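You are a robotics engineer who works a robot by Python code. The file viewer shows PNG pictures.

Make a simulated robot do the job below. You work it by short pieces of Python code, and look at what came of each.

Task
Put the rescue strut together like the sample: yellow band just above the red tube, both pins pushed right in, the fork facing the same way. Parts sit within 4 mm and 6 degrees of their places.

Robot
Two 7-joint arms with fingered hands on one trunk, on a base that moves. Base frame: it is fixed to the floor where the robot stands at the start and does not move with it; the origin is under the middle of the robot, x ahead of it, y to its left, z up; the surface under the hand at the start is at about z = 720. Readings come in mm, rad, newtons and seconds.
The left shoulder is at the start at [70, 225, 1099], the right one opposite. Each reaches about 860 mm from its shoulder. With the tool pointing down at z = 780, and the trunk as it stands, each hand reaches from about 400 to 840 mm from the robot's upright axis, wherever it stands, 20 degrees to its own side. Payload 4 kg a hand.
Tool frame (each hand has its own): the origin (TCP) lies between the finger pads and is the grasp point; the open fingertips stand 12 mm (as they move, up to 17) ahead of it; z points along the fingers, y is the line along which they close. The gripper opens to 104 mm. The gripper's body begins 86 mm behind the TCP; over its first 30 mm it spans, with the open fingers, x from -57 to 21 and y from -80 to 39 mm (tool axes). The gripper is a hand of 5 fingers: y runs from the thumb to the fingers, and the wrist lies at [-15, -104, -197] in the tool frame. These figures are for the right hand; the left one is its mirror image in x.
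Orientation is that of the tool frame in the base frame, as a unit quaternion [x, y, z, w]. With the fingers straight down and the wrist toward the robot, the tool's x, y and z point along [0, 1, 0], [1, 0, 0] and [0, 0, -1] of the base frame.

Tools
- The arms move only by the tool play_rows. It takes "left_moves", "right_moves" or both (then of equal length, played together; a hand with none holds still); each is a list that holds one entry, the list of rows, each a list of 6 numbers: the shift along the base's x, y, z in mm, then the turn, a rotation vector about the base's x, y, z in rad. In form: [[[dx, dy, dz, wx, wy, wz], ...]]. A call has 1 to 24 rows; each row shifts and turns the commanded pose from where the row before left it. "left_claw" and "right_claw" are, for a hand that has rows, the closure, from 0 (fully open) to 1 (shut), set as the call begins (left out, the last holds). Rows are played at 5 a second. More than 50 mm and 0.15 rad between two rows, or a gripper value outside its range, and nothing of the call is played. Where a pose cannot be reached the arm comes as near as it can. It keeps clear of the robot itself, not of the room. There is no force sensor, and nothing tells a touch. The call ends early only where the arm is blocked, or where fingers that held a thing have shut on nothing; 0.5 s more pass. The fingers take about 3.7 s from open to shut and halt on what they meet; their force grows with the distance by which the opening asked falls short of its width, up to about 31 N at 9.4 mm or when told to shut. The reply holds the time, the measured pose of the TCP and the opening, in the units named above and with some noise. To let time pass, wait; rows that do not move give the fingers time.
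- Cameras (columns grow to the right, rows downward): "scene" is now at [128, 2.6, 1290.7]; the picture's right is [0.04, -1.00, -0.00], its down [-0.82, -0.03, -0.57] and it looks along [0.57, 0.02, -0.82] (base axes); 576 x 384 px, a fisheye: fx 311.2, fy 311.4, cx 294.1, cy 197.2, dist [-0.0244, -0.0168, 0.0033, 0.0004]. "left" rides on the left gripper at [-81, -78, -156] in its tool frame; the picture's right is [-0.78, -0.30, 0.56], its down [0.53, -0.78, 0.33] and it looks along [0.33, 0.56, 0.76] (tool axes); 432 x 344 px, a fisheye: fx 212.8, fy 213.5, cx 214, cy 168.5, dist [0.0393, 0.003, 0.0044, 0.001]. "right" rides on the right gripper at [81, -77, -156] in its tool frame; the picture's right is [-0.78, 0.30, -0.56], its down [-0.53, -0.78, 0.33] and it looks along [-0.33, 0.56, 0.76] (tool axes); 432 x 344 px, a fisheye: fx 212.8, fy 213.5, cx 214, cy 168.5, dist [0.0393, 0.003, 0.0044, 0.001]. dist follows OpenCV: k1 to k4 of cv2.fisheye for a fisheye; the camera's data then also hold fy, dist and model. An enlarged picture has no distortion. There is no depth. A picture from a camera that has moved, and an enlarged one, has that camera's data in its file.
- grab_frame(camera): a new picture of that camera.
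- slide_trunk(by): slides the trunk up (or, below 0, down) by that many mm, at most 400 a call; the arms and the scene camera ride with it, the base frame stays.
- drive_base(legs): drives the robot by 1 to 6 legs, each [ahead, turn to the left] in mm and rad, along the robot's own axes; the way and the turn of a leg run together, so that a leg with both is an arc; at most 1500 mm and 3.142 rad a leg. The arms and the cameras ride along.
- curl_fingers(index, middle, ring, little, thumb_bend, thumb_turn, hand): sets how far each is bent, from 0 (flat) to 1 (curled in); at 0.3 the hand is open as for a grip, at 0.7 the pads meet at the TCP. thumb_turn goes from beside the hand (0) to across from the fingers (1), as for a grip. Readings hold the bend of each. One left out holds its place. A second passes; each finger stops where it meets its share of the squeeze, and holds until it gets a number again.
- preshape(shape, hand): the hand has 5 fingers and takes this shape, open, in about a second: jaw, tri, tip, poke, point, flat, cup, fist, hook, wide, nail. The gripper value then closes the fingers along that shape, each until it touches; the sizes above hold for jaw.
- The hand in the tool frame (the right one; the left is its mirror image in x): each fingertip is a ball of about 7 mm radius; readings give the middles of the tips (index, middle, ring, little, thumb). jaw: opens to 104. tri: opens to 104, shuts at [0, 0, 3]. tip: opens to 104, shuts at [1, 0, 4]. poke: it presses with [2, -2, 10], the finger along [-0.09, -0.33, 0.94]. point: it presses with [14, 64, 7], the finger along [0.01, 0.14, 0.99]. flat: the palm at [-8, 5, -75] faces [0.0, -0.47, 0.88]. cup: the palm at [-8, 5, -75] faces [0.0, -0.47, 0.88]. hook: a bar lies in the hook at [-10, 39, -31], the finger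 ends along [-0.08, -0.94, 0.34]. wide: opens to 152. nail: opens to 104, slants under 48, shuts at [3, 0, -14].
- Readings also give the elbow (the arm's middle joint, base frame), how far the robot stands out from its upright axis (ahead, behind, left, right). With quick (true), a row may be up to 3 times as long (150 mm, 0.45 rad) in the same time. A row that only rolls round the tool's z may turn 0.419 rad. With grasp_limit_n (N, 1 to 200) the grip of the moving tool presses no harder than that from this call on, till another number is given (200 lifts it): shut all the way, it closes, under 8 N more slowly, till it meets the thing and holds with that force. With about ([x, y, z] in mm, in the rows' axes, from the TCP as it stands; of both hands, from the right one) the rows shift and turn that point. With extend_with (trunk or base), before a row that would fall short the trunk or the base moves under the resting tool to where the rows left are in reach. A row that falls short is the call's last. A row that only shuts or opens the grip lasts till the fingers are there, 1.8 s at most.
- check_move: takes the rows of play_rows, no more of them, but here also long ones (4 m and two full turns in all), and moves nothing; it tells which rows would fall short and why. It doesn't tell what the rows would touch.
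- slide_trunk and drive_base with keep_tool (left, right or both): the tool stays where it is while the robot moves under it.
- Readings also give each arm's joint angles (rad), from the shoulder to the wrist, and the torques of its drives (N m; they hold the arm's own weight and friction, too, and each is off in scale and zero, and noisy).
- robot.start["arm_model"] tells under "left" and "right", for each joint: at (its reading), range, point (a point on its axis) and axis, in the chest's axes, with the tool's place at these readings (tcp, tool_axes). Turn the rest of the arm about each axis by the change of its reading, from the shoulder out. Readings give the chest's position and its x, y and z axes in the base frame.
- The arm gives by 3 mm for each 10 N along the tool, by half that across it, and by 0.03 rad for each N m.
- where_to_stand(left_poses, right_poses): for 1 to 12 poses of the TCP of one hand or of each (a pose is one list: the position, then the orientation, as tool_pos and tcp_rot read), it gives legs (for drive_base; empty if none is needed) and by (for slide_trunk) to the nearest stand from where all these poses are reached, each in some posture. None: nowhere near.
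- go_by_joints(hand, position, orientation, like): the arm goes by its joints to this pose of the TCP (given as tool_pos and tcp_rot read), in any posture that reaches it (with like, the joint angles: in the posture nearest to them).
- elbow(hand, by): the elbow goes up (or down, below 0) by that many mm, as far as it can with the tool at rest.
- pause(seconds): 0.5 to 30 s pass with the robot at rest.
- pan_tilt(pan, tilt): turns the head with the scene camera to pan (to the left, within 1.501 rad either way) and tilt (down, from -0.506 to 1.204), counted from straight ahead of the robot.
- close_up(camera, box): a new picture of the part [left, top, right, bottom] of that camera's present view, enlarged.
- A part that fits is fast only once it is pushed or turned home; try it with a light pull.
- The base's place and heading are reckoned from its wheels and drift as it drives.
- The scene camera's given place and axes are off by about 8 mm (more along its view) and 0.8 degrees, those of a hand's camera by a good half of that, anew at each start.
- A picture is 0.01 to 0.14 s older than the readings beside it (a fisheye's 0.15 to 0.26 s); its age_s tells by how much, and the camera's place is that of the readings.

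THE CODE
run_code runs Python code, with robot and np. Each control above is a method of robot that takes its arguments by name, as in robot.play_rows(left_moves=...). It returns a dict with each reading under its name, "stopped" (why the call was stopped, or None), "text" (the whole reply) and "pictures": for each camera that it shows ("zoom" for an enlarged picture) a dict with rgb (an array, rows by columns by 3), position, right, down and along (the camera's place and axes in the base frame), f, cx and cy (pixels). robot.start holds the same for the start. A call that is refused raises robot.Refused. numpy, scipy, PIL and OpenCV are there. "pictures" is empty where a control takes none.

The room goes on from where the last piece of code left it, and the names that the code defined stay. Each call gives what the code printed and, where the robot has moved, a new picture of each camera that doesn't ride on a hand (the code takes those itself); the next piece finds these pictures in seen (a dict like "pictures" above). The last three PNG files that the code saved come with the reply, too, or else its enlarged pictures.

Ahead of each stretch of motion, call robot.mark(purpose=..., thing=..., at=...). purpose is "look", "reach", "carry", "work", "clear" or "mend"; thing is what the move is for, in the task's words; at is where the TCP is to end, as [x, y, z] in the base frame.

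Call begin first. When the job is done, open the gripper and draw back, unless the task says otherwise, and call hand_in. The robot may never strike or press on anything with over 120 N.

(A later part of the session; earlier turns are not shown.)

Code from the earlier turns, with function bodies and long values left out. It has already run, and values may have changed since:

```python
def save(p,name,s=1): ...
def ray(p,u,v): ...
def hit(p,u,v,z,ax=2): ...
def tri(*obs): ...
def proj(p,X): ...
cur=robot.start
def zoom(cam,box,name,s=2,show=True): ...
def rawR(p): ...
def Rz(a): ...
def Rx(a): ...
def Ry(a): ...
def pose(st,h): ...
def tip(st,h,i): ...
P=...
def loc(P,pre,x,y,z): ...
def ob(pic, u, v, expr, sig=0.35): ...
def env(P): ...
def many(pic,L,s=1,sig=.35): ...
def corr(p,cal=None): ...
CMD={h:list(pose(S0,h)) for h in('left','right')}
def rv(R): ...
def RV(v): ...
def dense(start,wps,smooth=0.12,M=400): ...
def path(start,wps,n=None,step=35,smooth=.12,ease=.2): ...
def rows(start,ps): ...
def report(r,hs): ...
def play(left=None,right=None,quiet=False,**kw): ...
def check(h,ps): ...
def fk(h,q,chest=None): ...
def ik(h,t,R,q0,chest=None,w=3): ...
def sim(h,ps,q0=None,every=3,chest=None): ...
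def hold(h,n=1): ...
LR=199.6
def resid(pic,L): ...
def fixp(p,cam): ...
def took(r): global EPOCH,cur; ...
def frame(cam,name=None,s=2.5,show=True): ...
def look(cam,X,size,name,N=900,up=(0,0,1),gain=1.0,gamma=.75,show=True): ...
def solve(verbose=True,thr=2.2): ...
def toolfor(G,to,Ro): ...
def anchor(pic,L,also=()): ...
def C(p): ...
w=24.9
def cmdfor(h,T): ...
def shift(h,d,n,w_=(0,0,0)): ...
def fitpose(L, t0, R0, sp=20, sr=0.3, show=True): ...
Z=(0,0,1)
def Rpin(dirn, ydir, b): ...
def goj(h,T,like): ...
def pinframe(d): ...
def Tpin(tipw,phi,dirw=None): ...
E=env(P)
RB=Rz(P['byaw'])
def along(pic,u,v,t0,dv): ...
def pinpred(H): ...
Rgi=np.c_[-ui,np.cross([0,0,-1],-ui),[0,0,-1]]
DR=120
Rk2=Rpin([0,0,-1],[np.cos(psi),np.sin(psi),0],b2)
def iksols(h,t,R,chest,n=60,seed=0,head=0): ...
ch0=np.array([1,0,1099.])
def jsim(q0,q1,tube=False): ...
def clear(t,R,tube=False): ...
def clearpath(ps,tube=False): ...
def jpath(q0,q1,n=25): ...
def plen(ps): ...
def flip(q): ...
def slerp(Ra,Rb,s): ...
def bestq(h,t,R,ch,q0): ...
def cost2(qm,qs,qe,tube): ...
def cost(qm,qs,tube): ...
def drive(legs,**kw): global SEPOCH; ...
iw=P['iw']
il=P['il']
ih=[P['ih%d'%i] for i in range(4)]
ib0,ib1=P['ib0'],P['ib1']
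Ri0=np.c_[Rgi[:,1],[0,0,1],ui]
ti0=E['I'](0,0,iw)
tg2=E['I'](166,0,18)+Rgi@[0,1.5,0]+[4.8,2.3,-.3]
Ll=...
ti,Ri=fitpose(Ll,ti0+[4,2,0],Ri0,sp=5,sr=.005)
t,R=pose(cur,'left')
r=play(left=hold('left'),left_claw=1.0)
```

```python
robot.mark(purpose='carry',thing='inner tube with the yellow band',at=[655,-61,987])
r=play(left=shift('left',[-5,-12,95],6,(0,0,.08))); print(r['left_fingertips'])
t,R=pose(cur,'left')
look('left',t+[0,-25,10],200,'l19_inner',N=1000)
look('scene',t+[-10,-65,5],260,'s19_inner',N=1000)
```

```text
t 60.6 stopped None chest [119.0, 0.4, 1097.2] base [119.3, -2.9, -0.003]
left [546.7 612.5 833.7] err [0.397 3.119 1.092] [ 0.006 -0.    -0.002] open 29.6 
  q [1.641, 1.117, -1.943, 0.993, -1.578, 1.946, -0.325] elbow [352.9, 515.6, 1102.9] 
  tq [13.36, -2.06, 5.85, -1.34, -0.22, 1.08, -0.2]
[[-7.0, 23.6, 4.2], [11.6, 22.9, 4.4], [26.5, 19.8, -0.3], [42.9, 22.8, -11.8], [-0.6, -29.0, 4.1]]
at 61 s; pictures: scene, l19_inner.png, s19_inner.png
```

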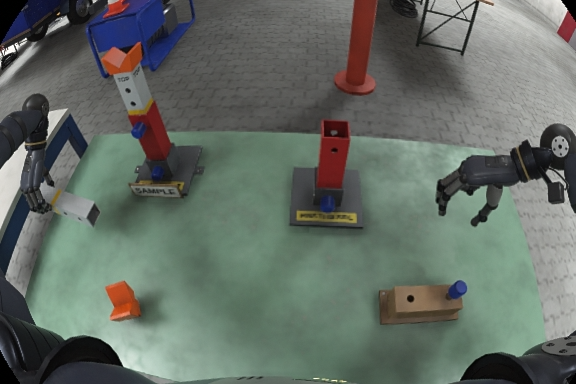

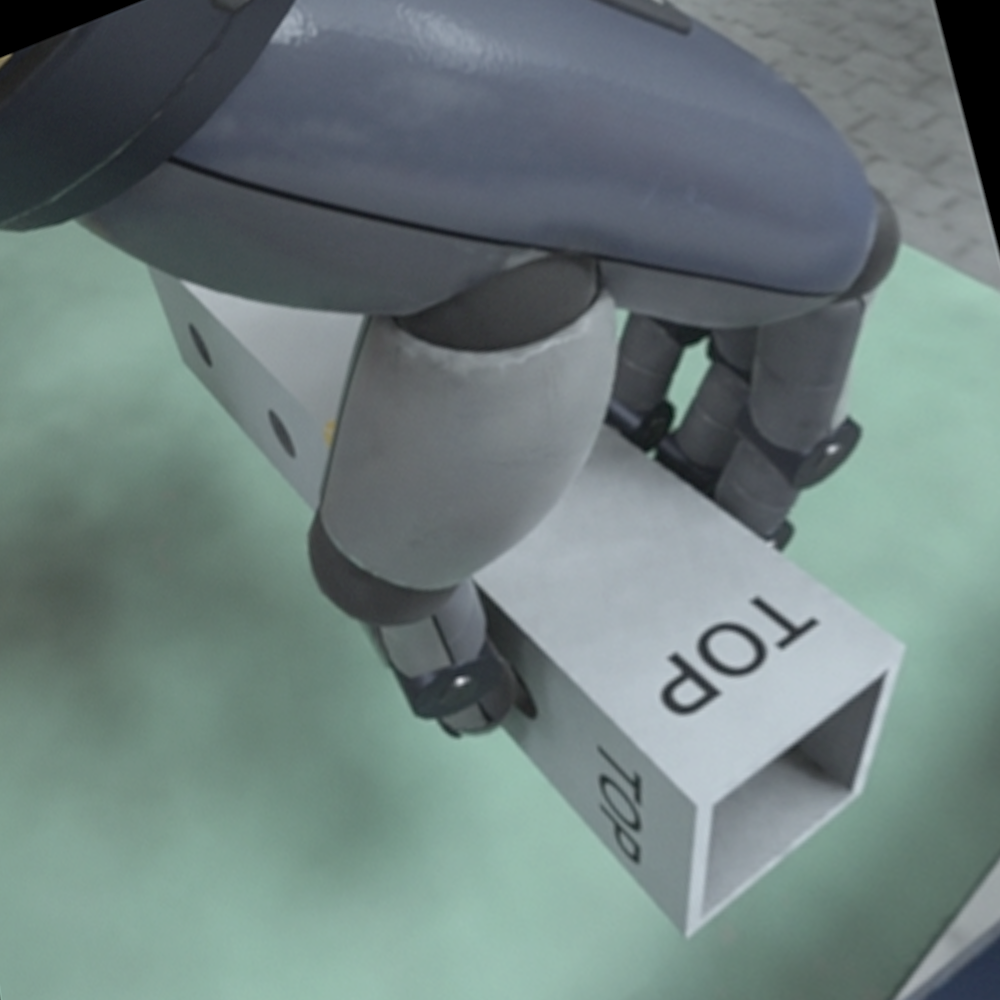

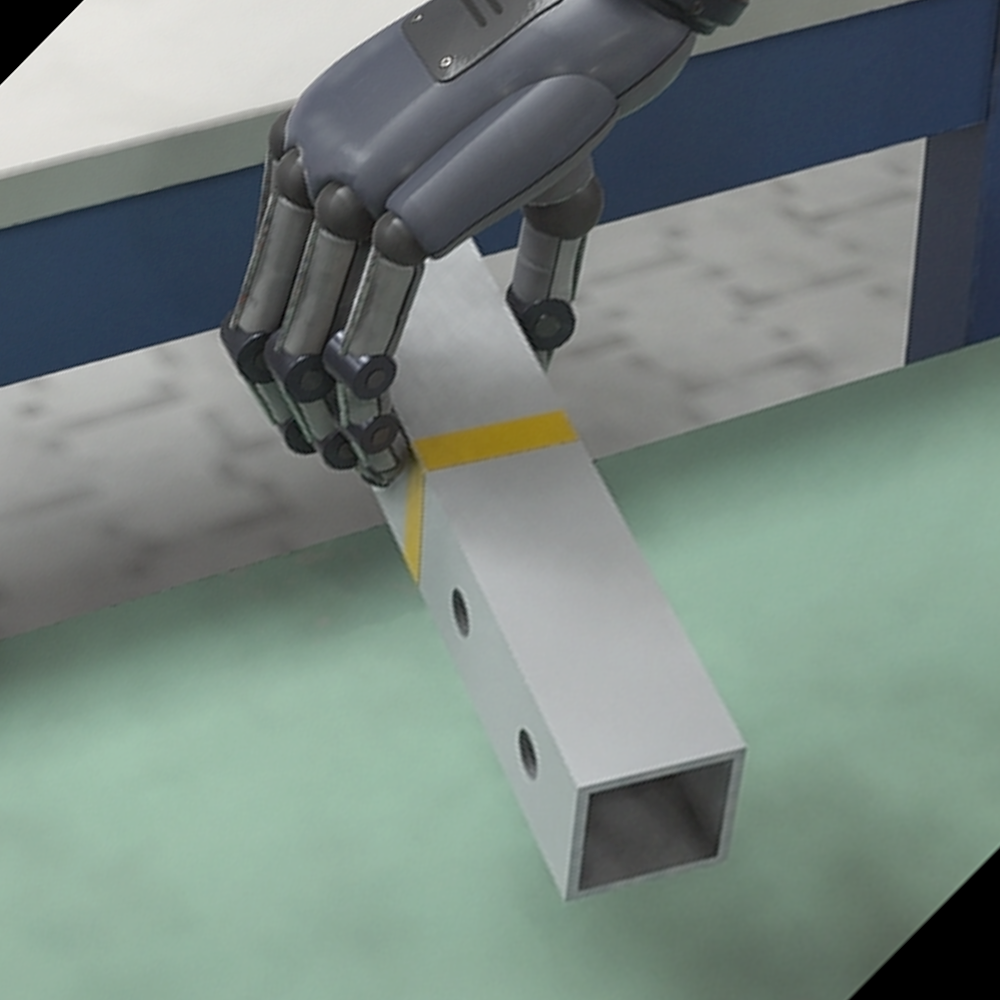

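```python
Ll=[('l19_inner',906,645,(iw,iw,il)),('l19_inner',698,804,(-iw,iw,il)),('l19_inner',686,940,(-iw,-iw,il)),('l19_inner',862,797,(iw,-iw,il)),('l19_inner',281.5,433,(-iw,0,ih[1])),('l19_inner',201,345,(-iw,0,ih[0])),('l19_inner',185,363,(-iw,-iw,0))]
Ls=[('s19_inner',577,787,(iw,iw,0)),('s19_inner',747,747,(-iw,iw,0)),('s19_inner',565,902,(iw,-iw,0)),('s19_inner',727,862,(-iw,-iw,0)),('s19_inner',528,754,(iw,0,ih[0])),('s19_inner',460.5,612,(iw,0,ih[1]))]
ti,Ri=fitpose(Ll+Ls,t+R@[166,0,20],Ri0)
GI=(R.T@(ti-t),R.T@Ri); print(GI,'TCP in tube',Ri.T@(t-ti))
TP=np.array([GI[0]+GI[1]@[0,0,s] for s in(0,55,110,165,219)])
Tst=(CMD['left'][0]-[DR,0,0],CMD['left'][1])
Th=toolfor(GI,E['B'](-20,35,212+45),RB)
q0=np.array(cur['left_joint angles'])
for wp in ([Th],[(np.array([480,300,1020.]),slerp(Tst[1],Th[1],.55)),Th]):
    pl=path(Tst,wp,n=30,smooth=.3,ease=.15); print(clearpath(pl,True),plen(pl))
    sim('left',pl,q0,chest=ch0)
    print([round(float((R@GI[1])[2,2]),2) for t,R in pl[::3]])
    check('left',[(t+[DR,0,0],R) for t,R in pl[1::2]+[toolfor(GI,E['B'](0,0,z),RB) for z in(215,160,102)]])
```

```text
res mm [1.28 0.54 1.43 2.   1.43 1.15 0.79 0.32 1.2  0.57 1.28 0.38 0.54] sd [0.125 0.14  0.17  0.002 0.004 0.001]
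(array([165.036,  -5.549,  22.472]), array([[ 0.023,  0.137, -0.99 ],
       [ 1.   ,  0.003,  0.024],
       [ 0.006, -0.991, -0.137]])) TCP in tube [  1.587  -0.344 166.644]
Traceback (most recent call last):
  File "code71", line 11, in <module>
    pl=path(Tst,wp,n=30,smooth=.3,ease=.15); print(clearpath(pl,True),plen(pl))
                                                   ~~~~~~~~~^^^^^^^^^
  File "code56", line 12, in clearpath
    os_=[clear(t,R,tube) for t,R in ps]; return {k:int(min(o[k] for o in os_)) for k in os_[0]}
         ~~~~~^^^^^^^^^^
  File "code56", line 7, in clear
    o={'table':(X[:,2]-rr-720).min()}
                ~~~~~~^~~
ValueError: operands could not be broadcast together with shapes (13,) (12,)
at 61 s; pictures: none, as the robot has not moved
```

```python
TP=np.array([GI[0]+GI[1]@[0,0,s] for s in(0,60,120,219)])
for wp in ([Th],[(np.array([480,300,1020.]),slerp(Tst[1],Th[1],.55)),Th]):
    pl=path(Tst,wp,n=30,smooth=.3,ease=.15); print(clearpath(pl,True),plen(pl))
    q=sim('left',pl,q0,chest=ch0); sim('left',path(Th,[toolfor(GI,E['B'](0,0,z),RB) for z in(215,102)],n=10),q,chest=ch0)
    print([round(float((R@GI[1])[2,2]),2) for t,R in pl[::3]])
    check('left',[(t+[DR,0,0],R) for t,R in pl[1::2]+[toolfor(GI,E['B'](0,0,z),RB) for z in(215,160,102)]])
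```

```text
{'table': 63, 'sample': 74, 'red': 13, 'fork': 14, 'sign': 150} (730, np.float64(3.02))
0 [ 1.65  1.14 -1.94  1.05 -1.58  1.93 -0.3 ] e0.0 elb [ 226.  517. 1104.] wr [ 524.  570. 1035.]
3 [ 1.74  1.24 -1.88  1.4  -1.63  1.88 -0.22] e0.0 elb [ 194.  531. 1114.] wr [ 501.  508. 1072.]
6 [ 1.81  1.31 -1.82  1.73 -1.68  1.79 -0.19] e0.0 elb [ 172.  539. 1119.] wr [ 464.  433. 1114.]
9 [ 1.86  1.33 -1.76  1.96 -1.74  1.65 -0.21] e0.0 elb [ 166.  541. 1123.] wr [ 428.  375. 1142.]
12 [ 1.87  1.31 -1.72  2.11 -1.83  1.48 -0.25] e0.0 elb [ 172.  539. 1128.] wr [ 400.  330. 1156.]
15 [ 1.87  1.26 -1.69  2.19 -1.94  1.27 -0.3 ] e0.0 elb [ 187.  533. 1132.] wr [ 387.  297. 1161.]
18 [ 1.83  1.18 -1.67  2.19 -2.07  1.04 -0.37] e0.0 elb [ 212.  522. 1135.] wr [ 392.  270. 1158.]
21 [ 1.79  1.06 -1.64  2.11 -2.21  0.77 -0.47] e0.0 elb [ 246.  503. 1136.] wr [ 417.  245. 1153.]
24 [ 1.75  0.9  -1.64  1.94 -2.27  0.47 -0.62] e0.0 elb [ 288.  472. 1137.] wr [ 463.  216. 1149.]
27 [ 1.83  0.72 -1.77  1.7  -2.21  0.12 -0.79] e0.0 elb [ 325.  427. 1163.] wr [ 518.  183. 1151.]
29 [ 1.89  0.65 -1.86  1.62 -2.2  -0.01 -0.8 ] e0.0 elb [ 334.  408. 1179.] wr [ 535.  173. 1153.]
0 [ 1.86  0.63 -1.83  1.61 -2.21  0.   -0.81] e0.0 elb [ 339.  405. 1172.] wr [ 538.  168. 1147.]
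3 [ 1.66  0.55 -1.69  1.52 -2.3   0.04 -0.87] e0.0 elb [ 362.  381. 1122.] wr [ 554.  138. 1104.]
6 [ 1.46  0.55 -1.57  1.51 -2.4   0.04 -0.94] e0.0 elb [ 361.  380. 1066.] wr [ 554.  137. 1044.]
9 [ 1.33  0.53 -1.51  1.47 -2.46  0.01 -0.99] e0.0 elb [ 357.  375. 1029.] wr [554. 137. 998.]
[0.14, 0.16, 0.24, 0.35, 0.49, 0.64, 0.78, 0.89, 0.97, 1.0]
every row is in reach
left fingertips at the last pose, as now bent (base frame): [[798.0, -67.0, 995.0], [798.0, -64.0, 978.0], [795.0, -58.0, 963.0], [799.0, -44.0, 950.0], [746.0, -64.0, 989.0]]
{'table': 63, 'sample': 116, 'red': 14, 'fork': 17, 'sign': 160} (739, np.float64(3.02))
0 [ 1.65  1.14 -1.94  1.06 -1.58  1.93 -0.31] e0.0 elb [ 225.  517. 1104.] wr [ 523.  571. 1035.]
3 [ 1.75  1.28 -1.88  1.42 -1.64  1.89 -0.23] e0.0 elb [ 184.  536. 1114.] wr [ 491.  514. 1075.]
6 [ 1.84  1.39 -1.81  1.79 -1.7   1.81 -0.22] e0.0 elb [ 147.  547. 1115.] wr [ 441.  448. 1120.]
9 [ 1.9   1.46 -1.75  2.04 -1.74  1.7  -0.27] e0.0 elb [ 125.  551. 1114.] wr [ 393.  398. 1151.]
12 [ 1.94  1.49 -1.7   2.22 -1.79  1.54 -0.34] e0.0 elb [ 115.  553. 1113.] wr [ 353.  361. 1169.]
15 [ 1.95  1.46 -1.68  2.32 -1.86  1.32 -0.4 ] e0.0 elb [ 123.  551. 1117.] wr [ 334.  331. 1175.]
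18 [ 1.92  1.36 -1.67  2.32 -1.98  1.06 -0.45] e0.0 elb [ 156.  543. 1128.] wr [ 344.  300. 1171.]
21 [ 1.85  1.18 -1.66  2.22 -2.15  0.78 -0.5 ] e0.0 elb [ 211.  522. 1137.] wr [ 384.  266. 1161.]
24 [ 1.78  0.96 -1.65  2.   -2.26  0.48 -0.62] e0.0 elb [ 272.  484. 1140.] wr [ 445.  227. 1154.]
27 [ 1.84  0.73 -1.77  1.72 -2.21  0.13 -0.79] e0.0 elb [ 322.  430. 1164.] wr [ 514.  186. 1152.]
29 [ 1.89  0.65 -1.86  1.62 -2.21 -0.01 -0.79] e0.0 elb [ 334.  408. 1179.] wr [ 535.  173. 1153.]
0 [ 1.86  0.63 -1.83  1.61 -2.22  0.   -0.8 ] e0.0 elb [ 339.  405. 1172.] wr [ 538.  168. 1147.]
3 [ 1.66  0.55 -1.69  1.52 -2.3   0.04 -0.86] e0.0 elb [ 362.  381. 1123.] wr [ 554.  138. 1104.]
6 [ 1.46  0.55 -1.57  1.51 -2.41  0.04 -0.93] e0.0 elb [ 361.  380. 1066.] wr [ 554.  137. 1044.]
9 [ 1.33  0.53 -1.51  1.47 -2.46  0.01 -0.98] e0.0 elb [ 357.  375. 1029.] wr [554. 137. 998.]
[0.14, 0.16, 0.24, 0.35, 0.49, 0.64, 0.78, 0.89, 0.97, 1.0]
every row is in reach
left fingertips at the last pose, as now bent (base frame): [[798.0, -67.0, 996.0], [798.0, -65.0, 979.0], [796.0, -58.0, 963.0], [799.0, -45.0, 950.0], [746.0, -65.0, 990.0]]
at 61 s; pictures: scene
```

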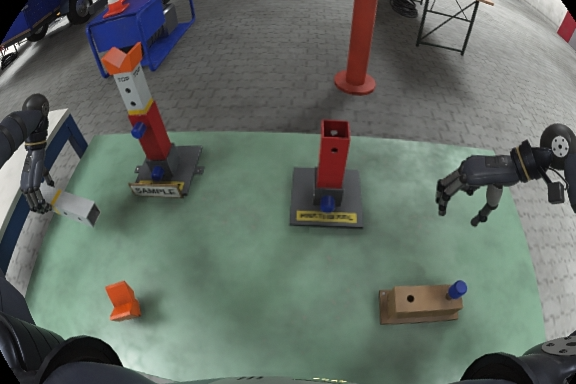

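```python
r=drive([[-DR,0]])
for h in CMD: CMD[h]=list(pose(cur,h))
print(r['left_fingertips'])
look('scene',E['B'](-10,0,115),260,'s20_a',N=1100)
look('scene',E['H'](0,-20,90),200,'s20_pins',N=900)
look('right',E['H'](0,-10,80),190,'r20_pins',N=900)
```

```text
t 62.4 stopped None chest [0.1, 0.8, 1097.1] base [-2.5, 1.1, -0.004]
left [425.  612.7 833.7] err [-0.115 -0.253  1.092] [ 0.001 -0.002  0.002] open 29.6 
  q [1.641, 1.117, -1.941, 0.991, -1.574, 1.946, -0.328] elbow [227.0, 514.3, 1100.6] 
  tq [13.81, -2.16, 5.4, -0.67, -0.26, 1.05, -0.21]
right [ 396.4 -284.6  879.6] err [ 1.383 -2.902  1.1  ] [-0.    -0.002  0.003] open 51.2 
  q [0.394, 1.29, -0.312, 2.026, 1.868, -1.314, -0.56] elbow [124.1, -538.2, 1011.6] 
  tq [9.03, 8.99, 6.83, 2.19, 0.44, 0.48, 0.13]
[[-7.0, 23.6, 4.2], [11.6, 22.9, 4.4], [26.5, 19.8, -0.3], [42.9, 22.8, -11.8], [-0.6, -29.0, 4.1]]
at 62 s; pictures: scene, s20_a.png, s20_pins.png, r20_pins.png
```

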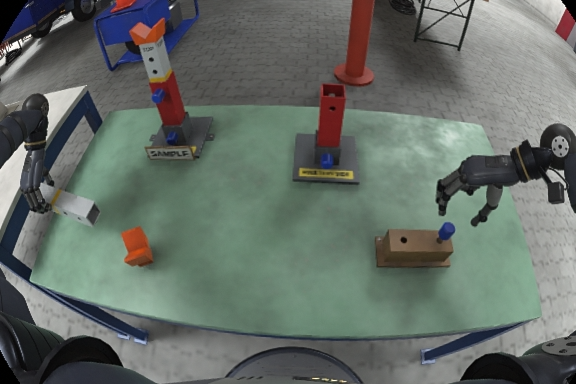

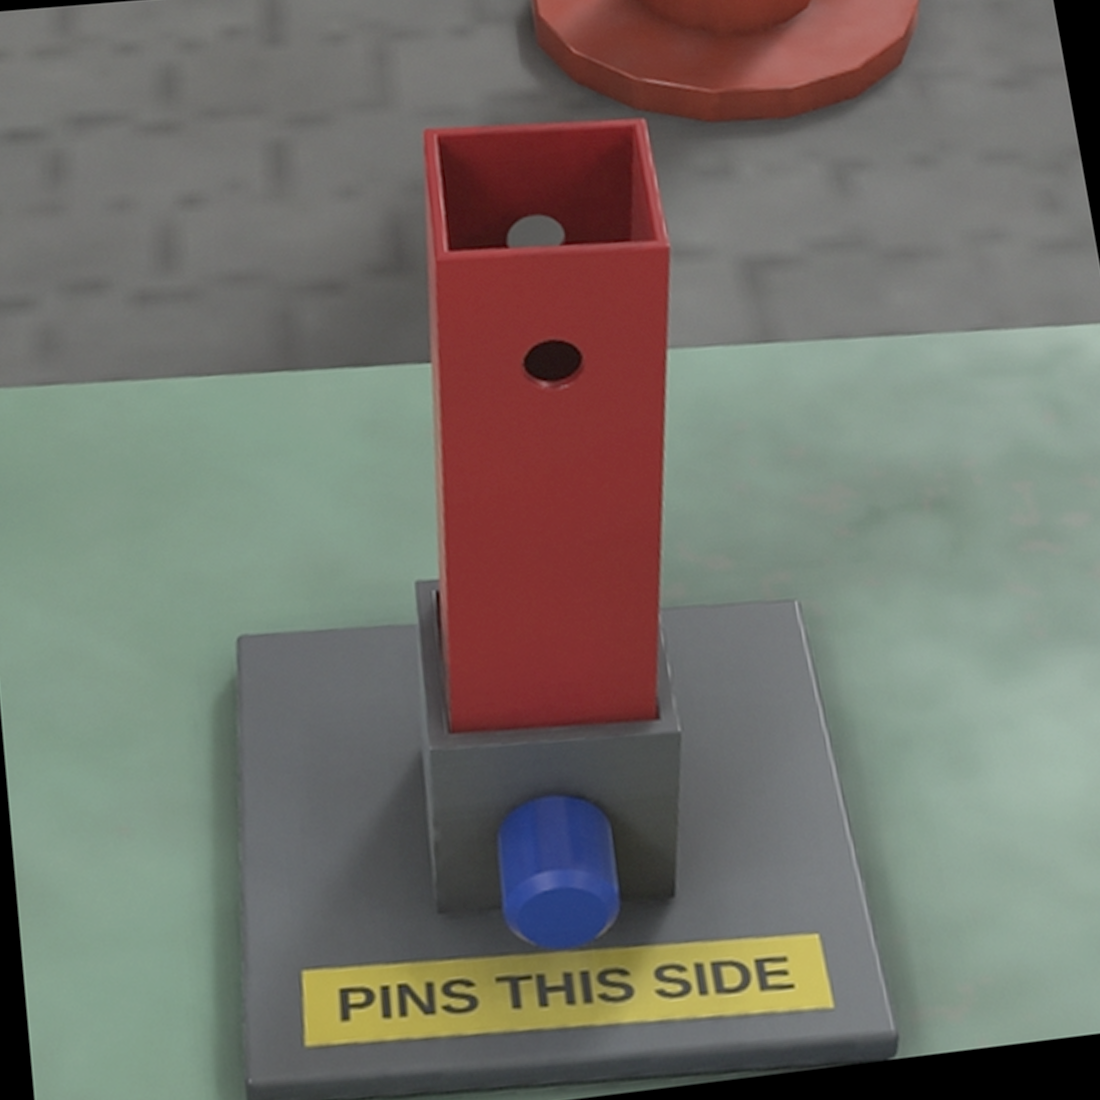

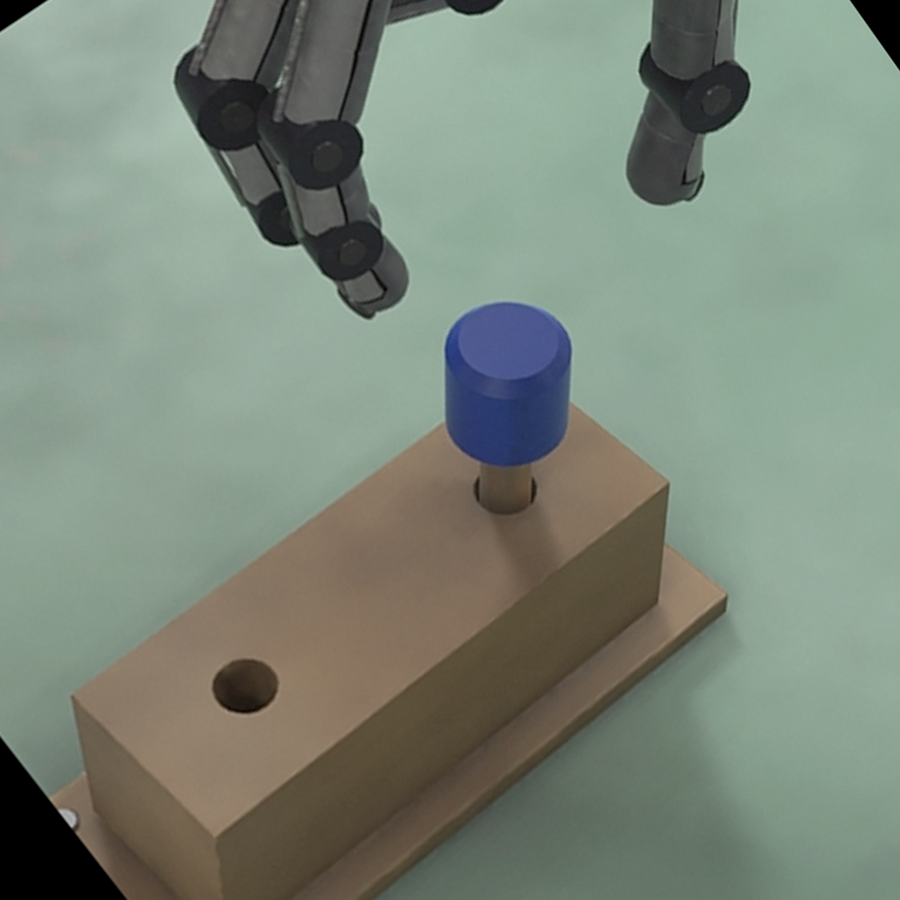

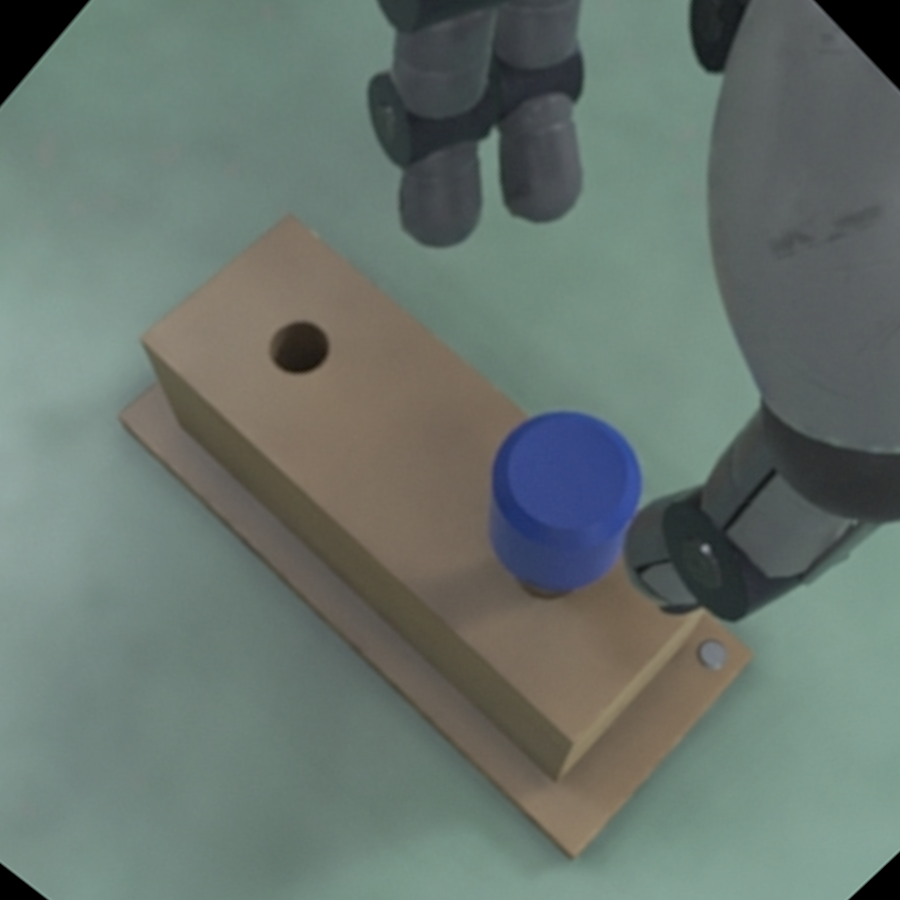

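```python
resid('r20_pins',[(568,471,'np.array([k1x,k1y,tz+kz])'),(300,347,'np.array([k0x,k0y,tz+hz])'),(141,340,'H(-ha,hb,hz)'),(573,741,'H(-ha,-hb,hz)')])
resid('s20_pins',[(508,341,'np.array([k1x,k1y,tz+kz])'),(245,686,'np.array([k0x,k0y,tz+hz])')])
Kt=hit(C('r20_pins'),568,471,P['tz']+P['kz']); Ks=hit(C('s20_pins'),508,341,P['tz']+P['kz']); print(Kt,Ks)
K1=.65*Kt+.35*Ks; K1[2]=P['tz']+98; Tk2=(K1-Rk2@[-.5,-.5,3],Rk2)
Tst=CMD['left']; Th=toolfor(GI,E['B'](-8,14,212+32),RB)
wp=[(Tst[0]+[15,-130,110],slerp(Tst[1],Th[1],.2)),(np.array([490,300,1050.]),slerp(Tst[1],Th[1],.55)),(Th[0]+[-35,70,0],slerp(Tst[1],Th[1],.9)),Th]
pl=path(Tst,wp,n=24,smooth=.25,ease=.12); print(clearpath(pl,True),np.linalg.norm(np.array(rows(Tst,pl))[:,3:],axis=1).max(),np.linalg.norm(np.array(rows(Tst,pl))[:,:3],axis=1).max())
assert np.linalg.norm(K1[:2]-[P['k1x'],P['k1y']])<4
r=play(left=pl,right=path(CMD['right'],[Tk2],n=10)); print(r['left_fingertips'])
t,R=pose(cur,'right'); print('knob in tool',R.T@(K1-t))
look('right',K1,90,'r21_a',N=700)
look('scene',K1,100,'s21_a',N=700)
look('scene',E['B'](0,0,320),300,'s21_b',N=1000)
```

```text
r20_pins np.array([k1x,k1y,tz+kz]) [1.454 0.833 0.732]
r20_pins np.array([k0x,k0y,tz+hz]) [1.562 0.47  0.703]
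r20_pins H(-ha,hb,hz) [1.485 0.019 0.335]
r20_pins H(-ha,-hb,hz) [1.699 2.275 0.501]
s20_pins np.array([k1x,k1y,tz+kz]) [ 1.013  1.084 -0.065]
s20_pins np.array([k0x,k0y,tz+hz]) [1.007 0.815 0.211]
[ 396.917 -286.852  831.987] [ 396.159 -286.719  831.987]
{'table': 68, 'sample': 110, 'red': 1, 'fork': 30, 'sign': 164} 0.13909985384219536 40.95691590509244
t 67.8 stopped None chest [-1.4, 0.8, 1098.2] base [-2.5, 1.1, -0.004]
left [ 651.   -46.6 1130.2] err [ 2.611  0.915 -0.351] [-0.003  0.001 -0.001] open 29.2 
  q [1.82, 0.572, -1.81, 1.543, -2.157, -0.002, -0.869] elbow [347.9, 389.4, 1167.1] 
  tq [19.19, -0.74, 9.88, -0.67, -0.06, -1.27, -0.07]
right [ 397.2 -286.4  822.2] err [ 0.311 -0.036  1.251] [ 0.     0.002 -0.005] open 51.2 
  q [0.278, 1.258, -0.353, 1.988, 1.791, -1.211, -0.646] elbow [116.5, -534.7, 998.1] 
  tq [8.83, 9.29, 6.92, 3.07, 0.42, 0.52, 0.14]
[[-7.0, 23.6, 4.2], [11.6, 22.9, 4.4], [27.6, 20.5, 0.3], [42.9, 22.8, -11.8], [-0.6, -29.0, 4.1]]
knob in tool [-0.435 -0.598  4.283]
at 68 s; pictures: scene, r21_a.png, s21_a.png, s21_b.png
```

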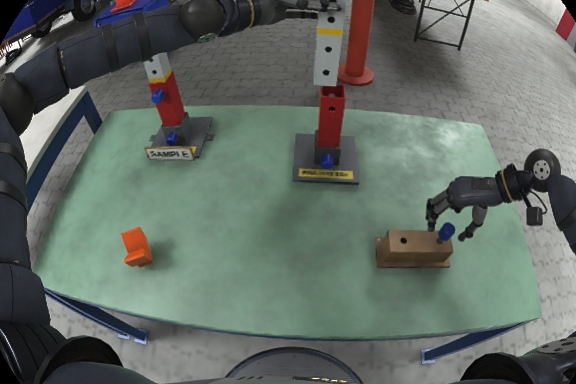

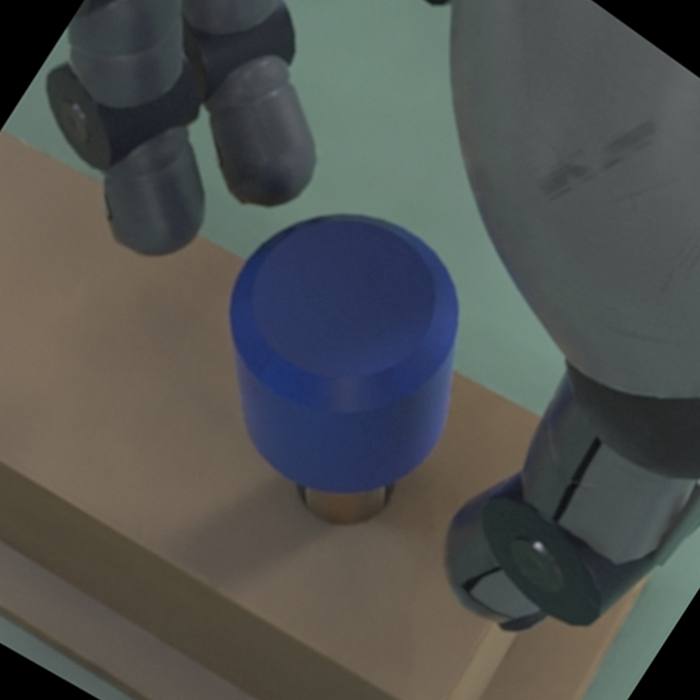

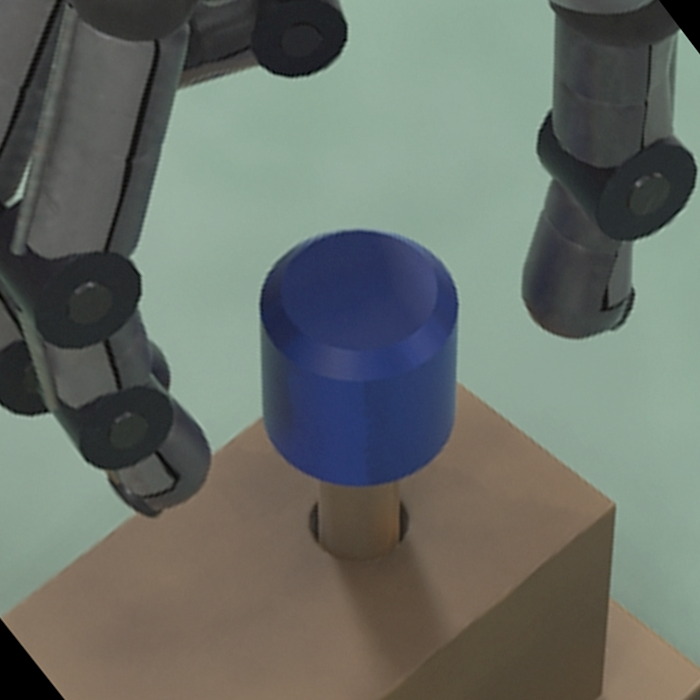

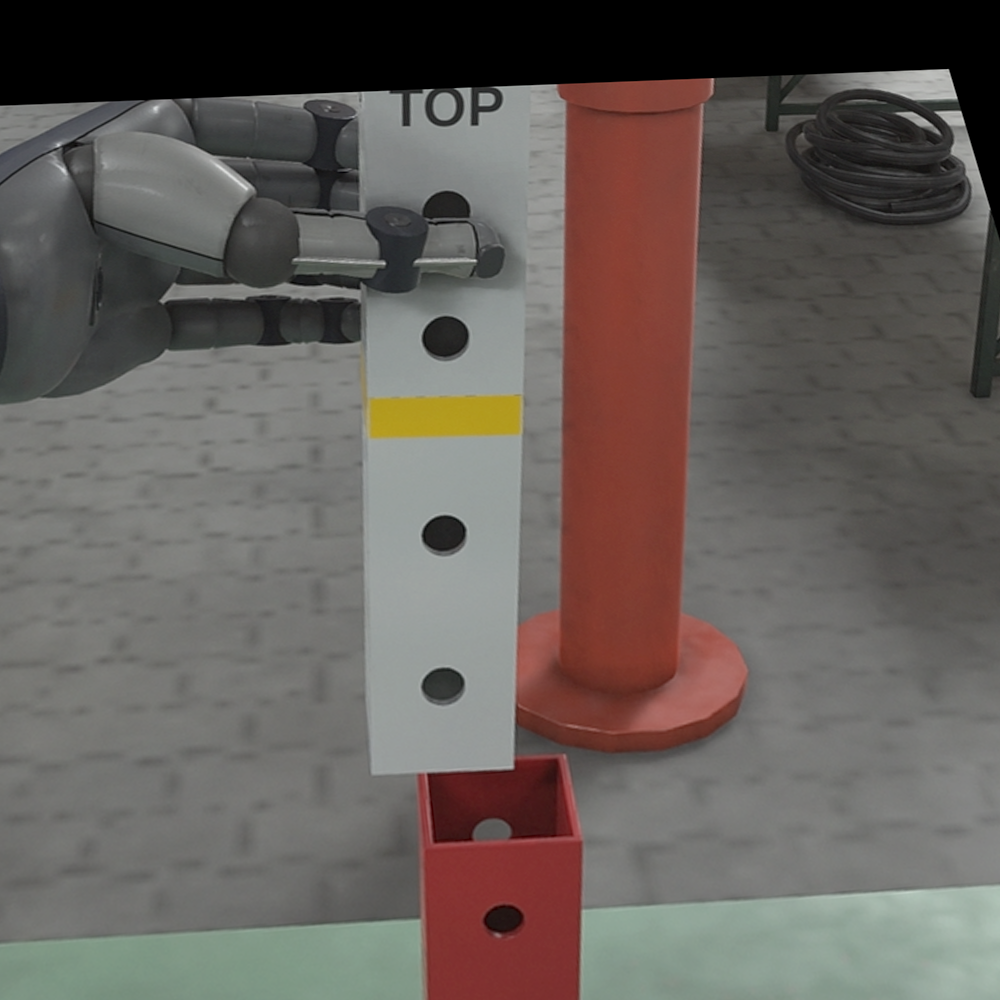

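```python
robot.mark(purpose='reach',thing='upper pin',at=[float(x) for x in Tk2[0]])
r=play(right=hold('right'),right_claw=1.0); print(r['right_fingertips'])
assert 12<r['right_opening']<26
robot.mark(purpose='carry',thing='upper pin',at=[520,-60,902])
r=play(right=shift('right',[0.7,0.8,80],6)); print(r['right_fingertips']); report(r,['left'])
look('right',E['B'](0,0,320),320,'r22_a',N=1100)
look('scene',E['B'](0,0,290),240,'s22_a',N=1100)
look('left',E['B'](-10,10,350),330,'l22_a',N=1100)
```

```text
t 69.7 stopped None chest [-1.4, 0.6, 1098.2] base [-2.5, 1.1, -0.004]
right [ 397.3 -286.6  822.1] err [ 0.411 -0.236  1.151] [ 0.     0.002 -0.005] open 16.3 
  q [0.276, 1.258, -0.353, 1.988, 1.791, -1.21, -0.646] elbow [116.5, -534.7, 998.1] 
  tq [9.1, 9.57, 7.02, 3.06, 0.41, 0.42, 0.15]
[[9.8, 14.4, 3.9], [-11.5, 15.7, 3.5], [-24.9, -7.3, -59.9], [-35.9, -7.8, -65.4], [-0.1, -18.8, 3.2]]
t 71.3 stopped None chest [-1.3, 0.6, 1098.2] base [-2.5, 1.1, -0.004]
right [ 398.6 -286.6  901.5] err [ 1.011 -1.036  0.551] [-0.002  0.    -0.005] open 14.9 
  q [0.459, 1.276, -0.302, 2.021, 1.881, -1.372, -0.517] elbow [133.5, -538.9, 1013.2] 
  tq [9.62, 8.53, 6.91, 1.86, 0.53, 0.55, 0.17]
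[[8.7, 15.2, 4.7], [-8.9, 15.1, 3.5], [-25.1, -4.7, -65.9], [-37.0, -5.3, -71.2], [-0.7, -19.3, 2.8]]
t 71.3 stopped None chest [-1.3, 0.6, 1098.2] base [-2.5, 1.1, -0.004]
left [ 651.2  -46.9 1130.1] err [ 2.811  0.615 -0.451] [-0.005  0.003 -0.001] open 29.2 
  q [1.82, 0.574, -1.808, 1.543, -2.157, 0.002, -0.869] elbow [347.9, 389.4, 1167.1] 
  tq [20.06, -0.69, 9.62, -1.27, 0.01, -1.4, -0.11]
at 71 s; pictures: scene, r22_a.png, s22_a.png, l22_a.png
```

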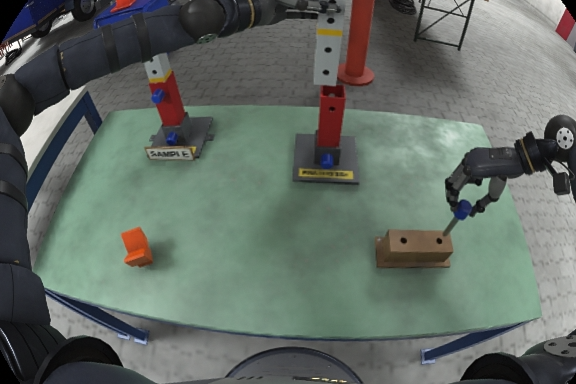

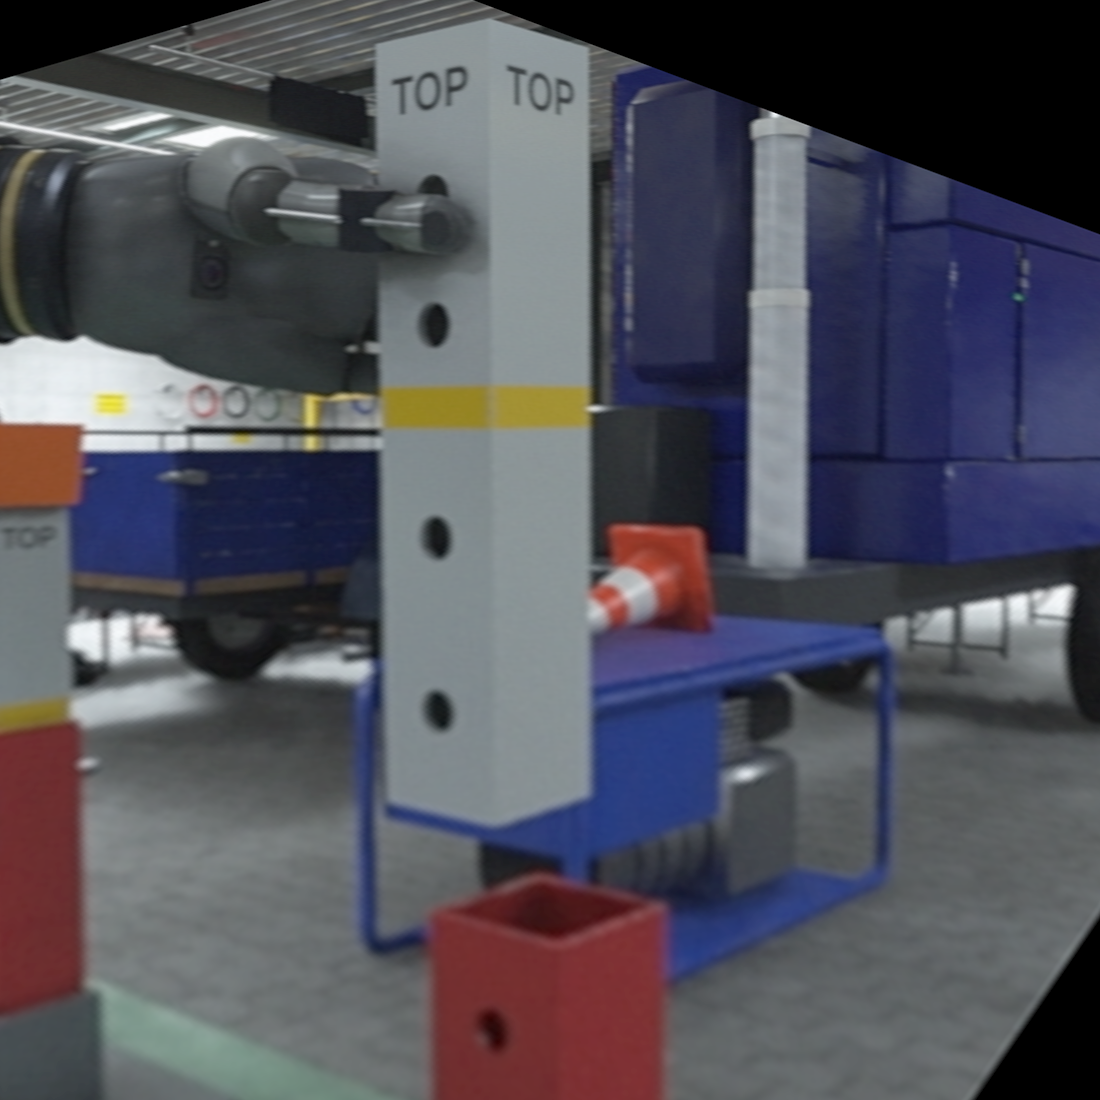

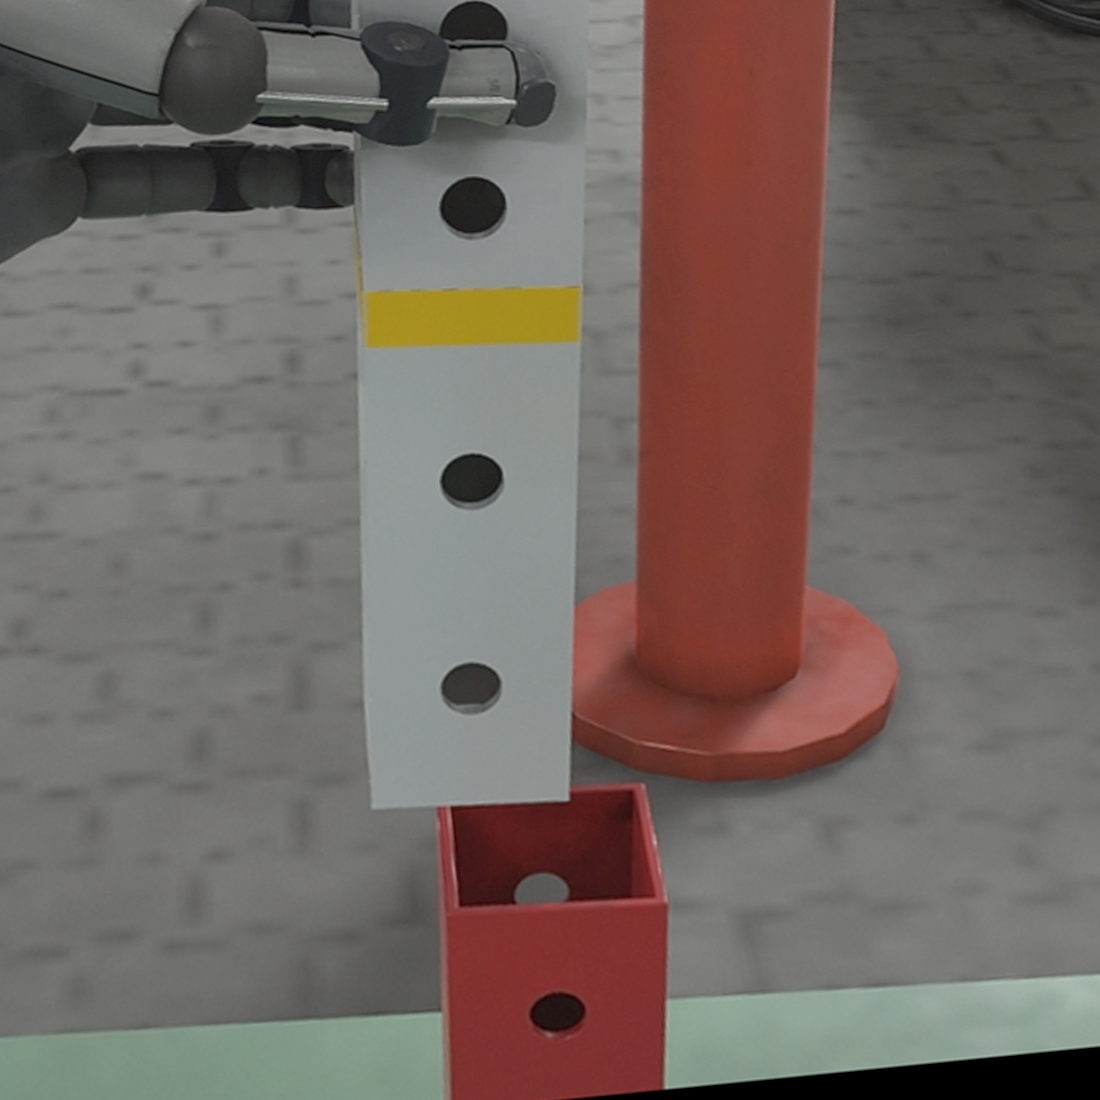

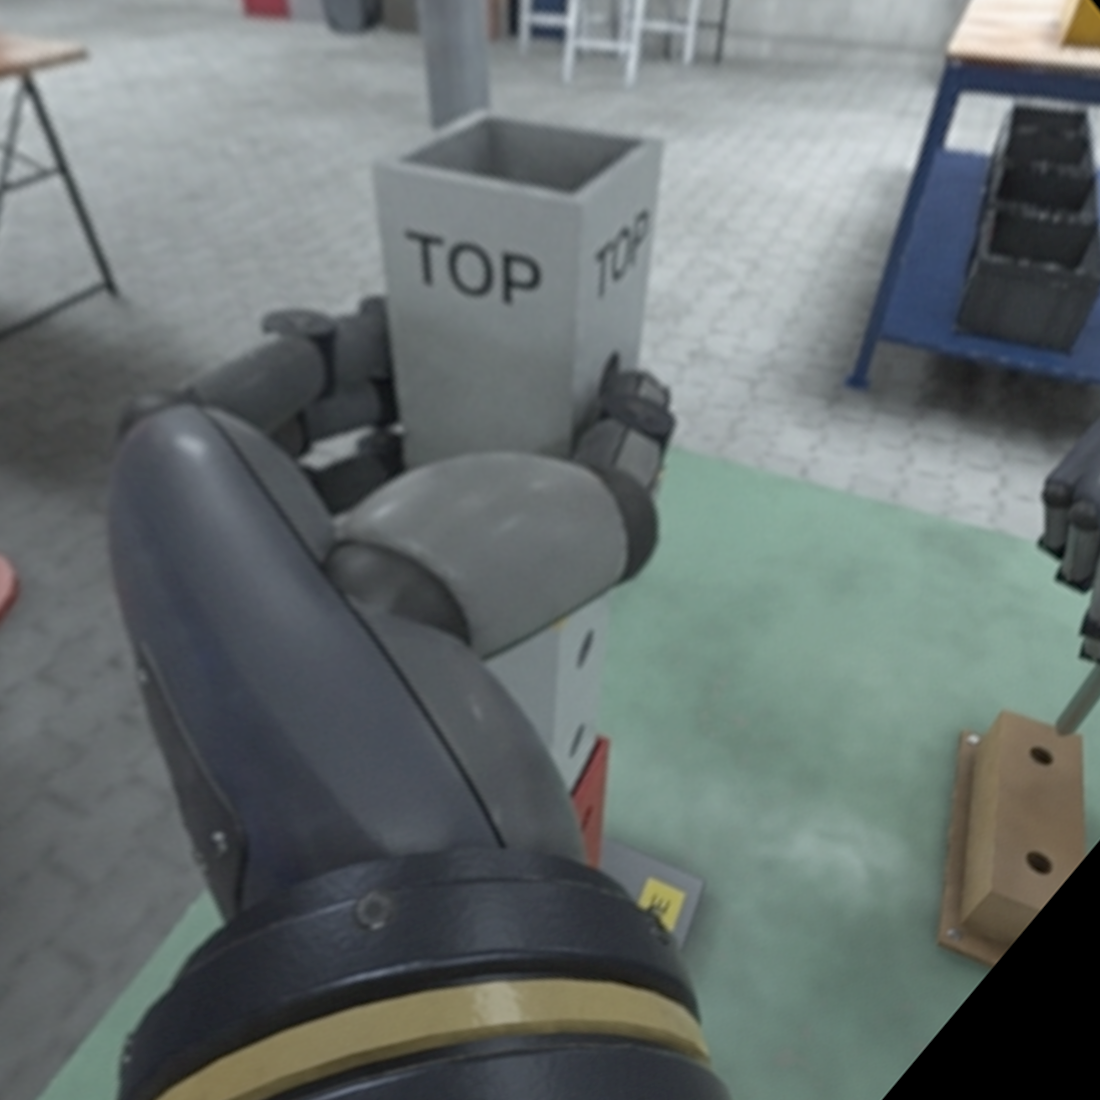

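```python
tR=E['B'](0,0,P['ph']); 
def RT(x,y,z): return tR+RB@[x,y,LR+z]
anchor('s22_a',[(447,911,RT(-w,w,0)),(669,902,RT(-w,-w,0)),(645,783,RT(w,-w,0)),(557.5,1016,RT(-w,0,-29.8))])
anchor('r22_a',[(431,912,RT(-w,w,0)),(557,944,RT(-w,-w,0)),(670,906,RT(w,-w,0)),(541,873,RT(w,w,0)),(491,1031,RT(-w,0,-29.8))])
t,R=pose(cur,'left')
Ls=[('s22_a',371,809,(-iw,iw,0)),('s22_a',569,801,(-iw,-iw,0)),('s22_a',471,688,(-iw,0,ih[0])),('s22_a',472,481,(-iw,0,ih[1])),('s22_a',473.5,207.5,(-iw,0,ih[2])),('s22_a',588,30,(-iw,-iw,0),Z),('s22_a',366,348,(-iw,iw,ib0)),('s22_a',581,342,(-iw,-iw,ib0))]
Lr=[('r22_a',387,803,(-iw,iw,0)),('r22_a',494,828,(-iw,-iw,0)),('r22_a',592,796,(iw,-iw,0)),('r22_a',437,710,(-iw,0,ih[0])),('r22_a',435,538,(-iw,0,ih[1])),('r22_a',433,325,(-iw,0,ih[2])),('r22_a',375,45,(-iw,iw,il)),('r22_a',490,18,(-iw,-iw,il)),('r22_a',589,46,(iw,-iw,il))]
Ll=[('l22_a',373,164,(iw,iw,il)),('l22_a',581,200,(-iw,iw,il)),('l22_a',664,141,(-iw,-iw,il)),('l22_a',483,110,(iw,-iw,il)),('l22_a',585,649,(-iw,0,ih[1])),('l22_a',577,741,(-iw,0,ih[0]))]
for L in (Ll,Ls+Lr):
    ti,Ri=fitpose(L,t+R@GI[0],R@GI[1]); print('rel',RB.T@(ti-RT(0,0,0)),rv(Ri@RB.T),'TCP in tube',Ri.T@(t-ti))
GI=(R.T@(ti-t),R.T@Ri)
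```

```text
s22_a shift [-0.176 -0.262 -0.202] spread [0.76 0.11 0.78 0.4 ]
r22_a shift [-0.369 -0.551 -1.978] spread [0.5  1.2  1.01 0.52 0.62]
res mm [0.36 0.27 0.18 0.32 0.21 0.11] sd [0.299 0.409 0.277 0.004 0.002 0.007]
rel [-3.73  21.655 31.766] [ 0.024 -0.018 -0.003] TCP in tube [  3.111  -3.22  166.564]
res mm [0.57 0.06 0.22 0.3  0.43 0.57 0.64 0.33 0.83 0.63 0.86 0.22 0.21 0.14 0.6  1.34 1.11] sd [0.224 0.2   0.085 0.001 0.002 0.006]
rel [-5.361 19.168 30.973] [ 0.017 -0.028 -0.01 ] TCP in tube [  6.358  -1.877 167.204]
at 71 s; pictures: none, as the robot has not moved
```

```python
ti,Ri=ti+[.3,.4,0],RV([.002,.003,.003])@Ri; GI=(R.T@(ti-t),R.T@Ri)
robot.mark(purpose='carry',thing='inner tube with the yellow band',at=[660,-63,988])
T=cmdfor('left',toolfor(GI,RT(0,0,5),RB))
r=play(left=path(CMD['left'],[(T[0]+[0,0,10],T[1]),T],n=5,smooth=.3)); print(r['left_fingertips'])
def ipred():
    t,R=pose(cur,'left'); print('pred',RB.T@(t+R@GI[0]-RT(0,0,0)),rv(R@GI[1]@RB.T))
ipred()
look('scene',RT(-15,0,0),95,'s23_b',N=1000)
look('right',RT(-10,-10,0),105,'r23_b',N=1000)
look('left',RT(-25,0,0),80,'l23_b',N=900)
```

```text
t 73.1 stopped None chest [-1.2, 0.5, 1098.2] base [-2.5, 1.1, -0.004]
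left [ 656.4  -65.4 1105. ] err [-0.856 -1.438  0.436] [ 0.002 -0.002 -0.003] open 29.2 
  q [1.689, 0.534, -1.698, 1.506, -2.199, 0.047, -0.908] elbow [362.2, 377.1, 1132.8] 
  tq [20.37, -0.99, 9.84, -0.35, -0.01, -1.42, -0.1]
[[-6.4, 22.2, 3.7], [11.6, 22.9, 4.4], [27.6, 20.5, 0.3], [42.5, 23.6, -11.5], [0.4, -29.4, 3.2]]
pred [-2.835 -0.893  5.882] [ 0.007 -0.005 -0.002]
at 73 s; pictures: scene, s23_b.png, r23_b.png, l23_b.png
```

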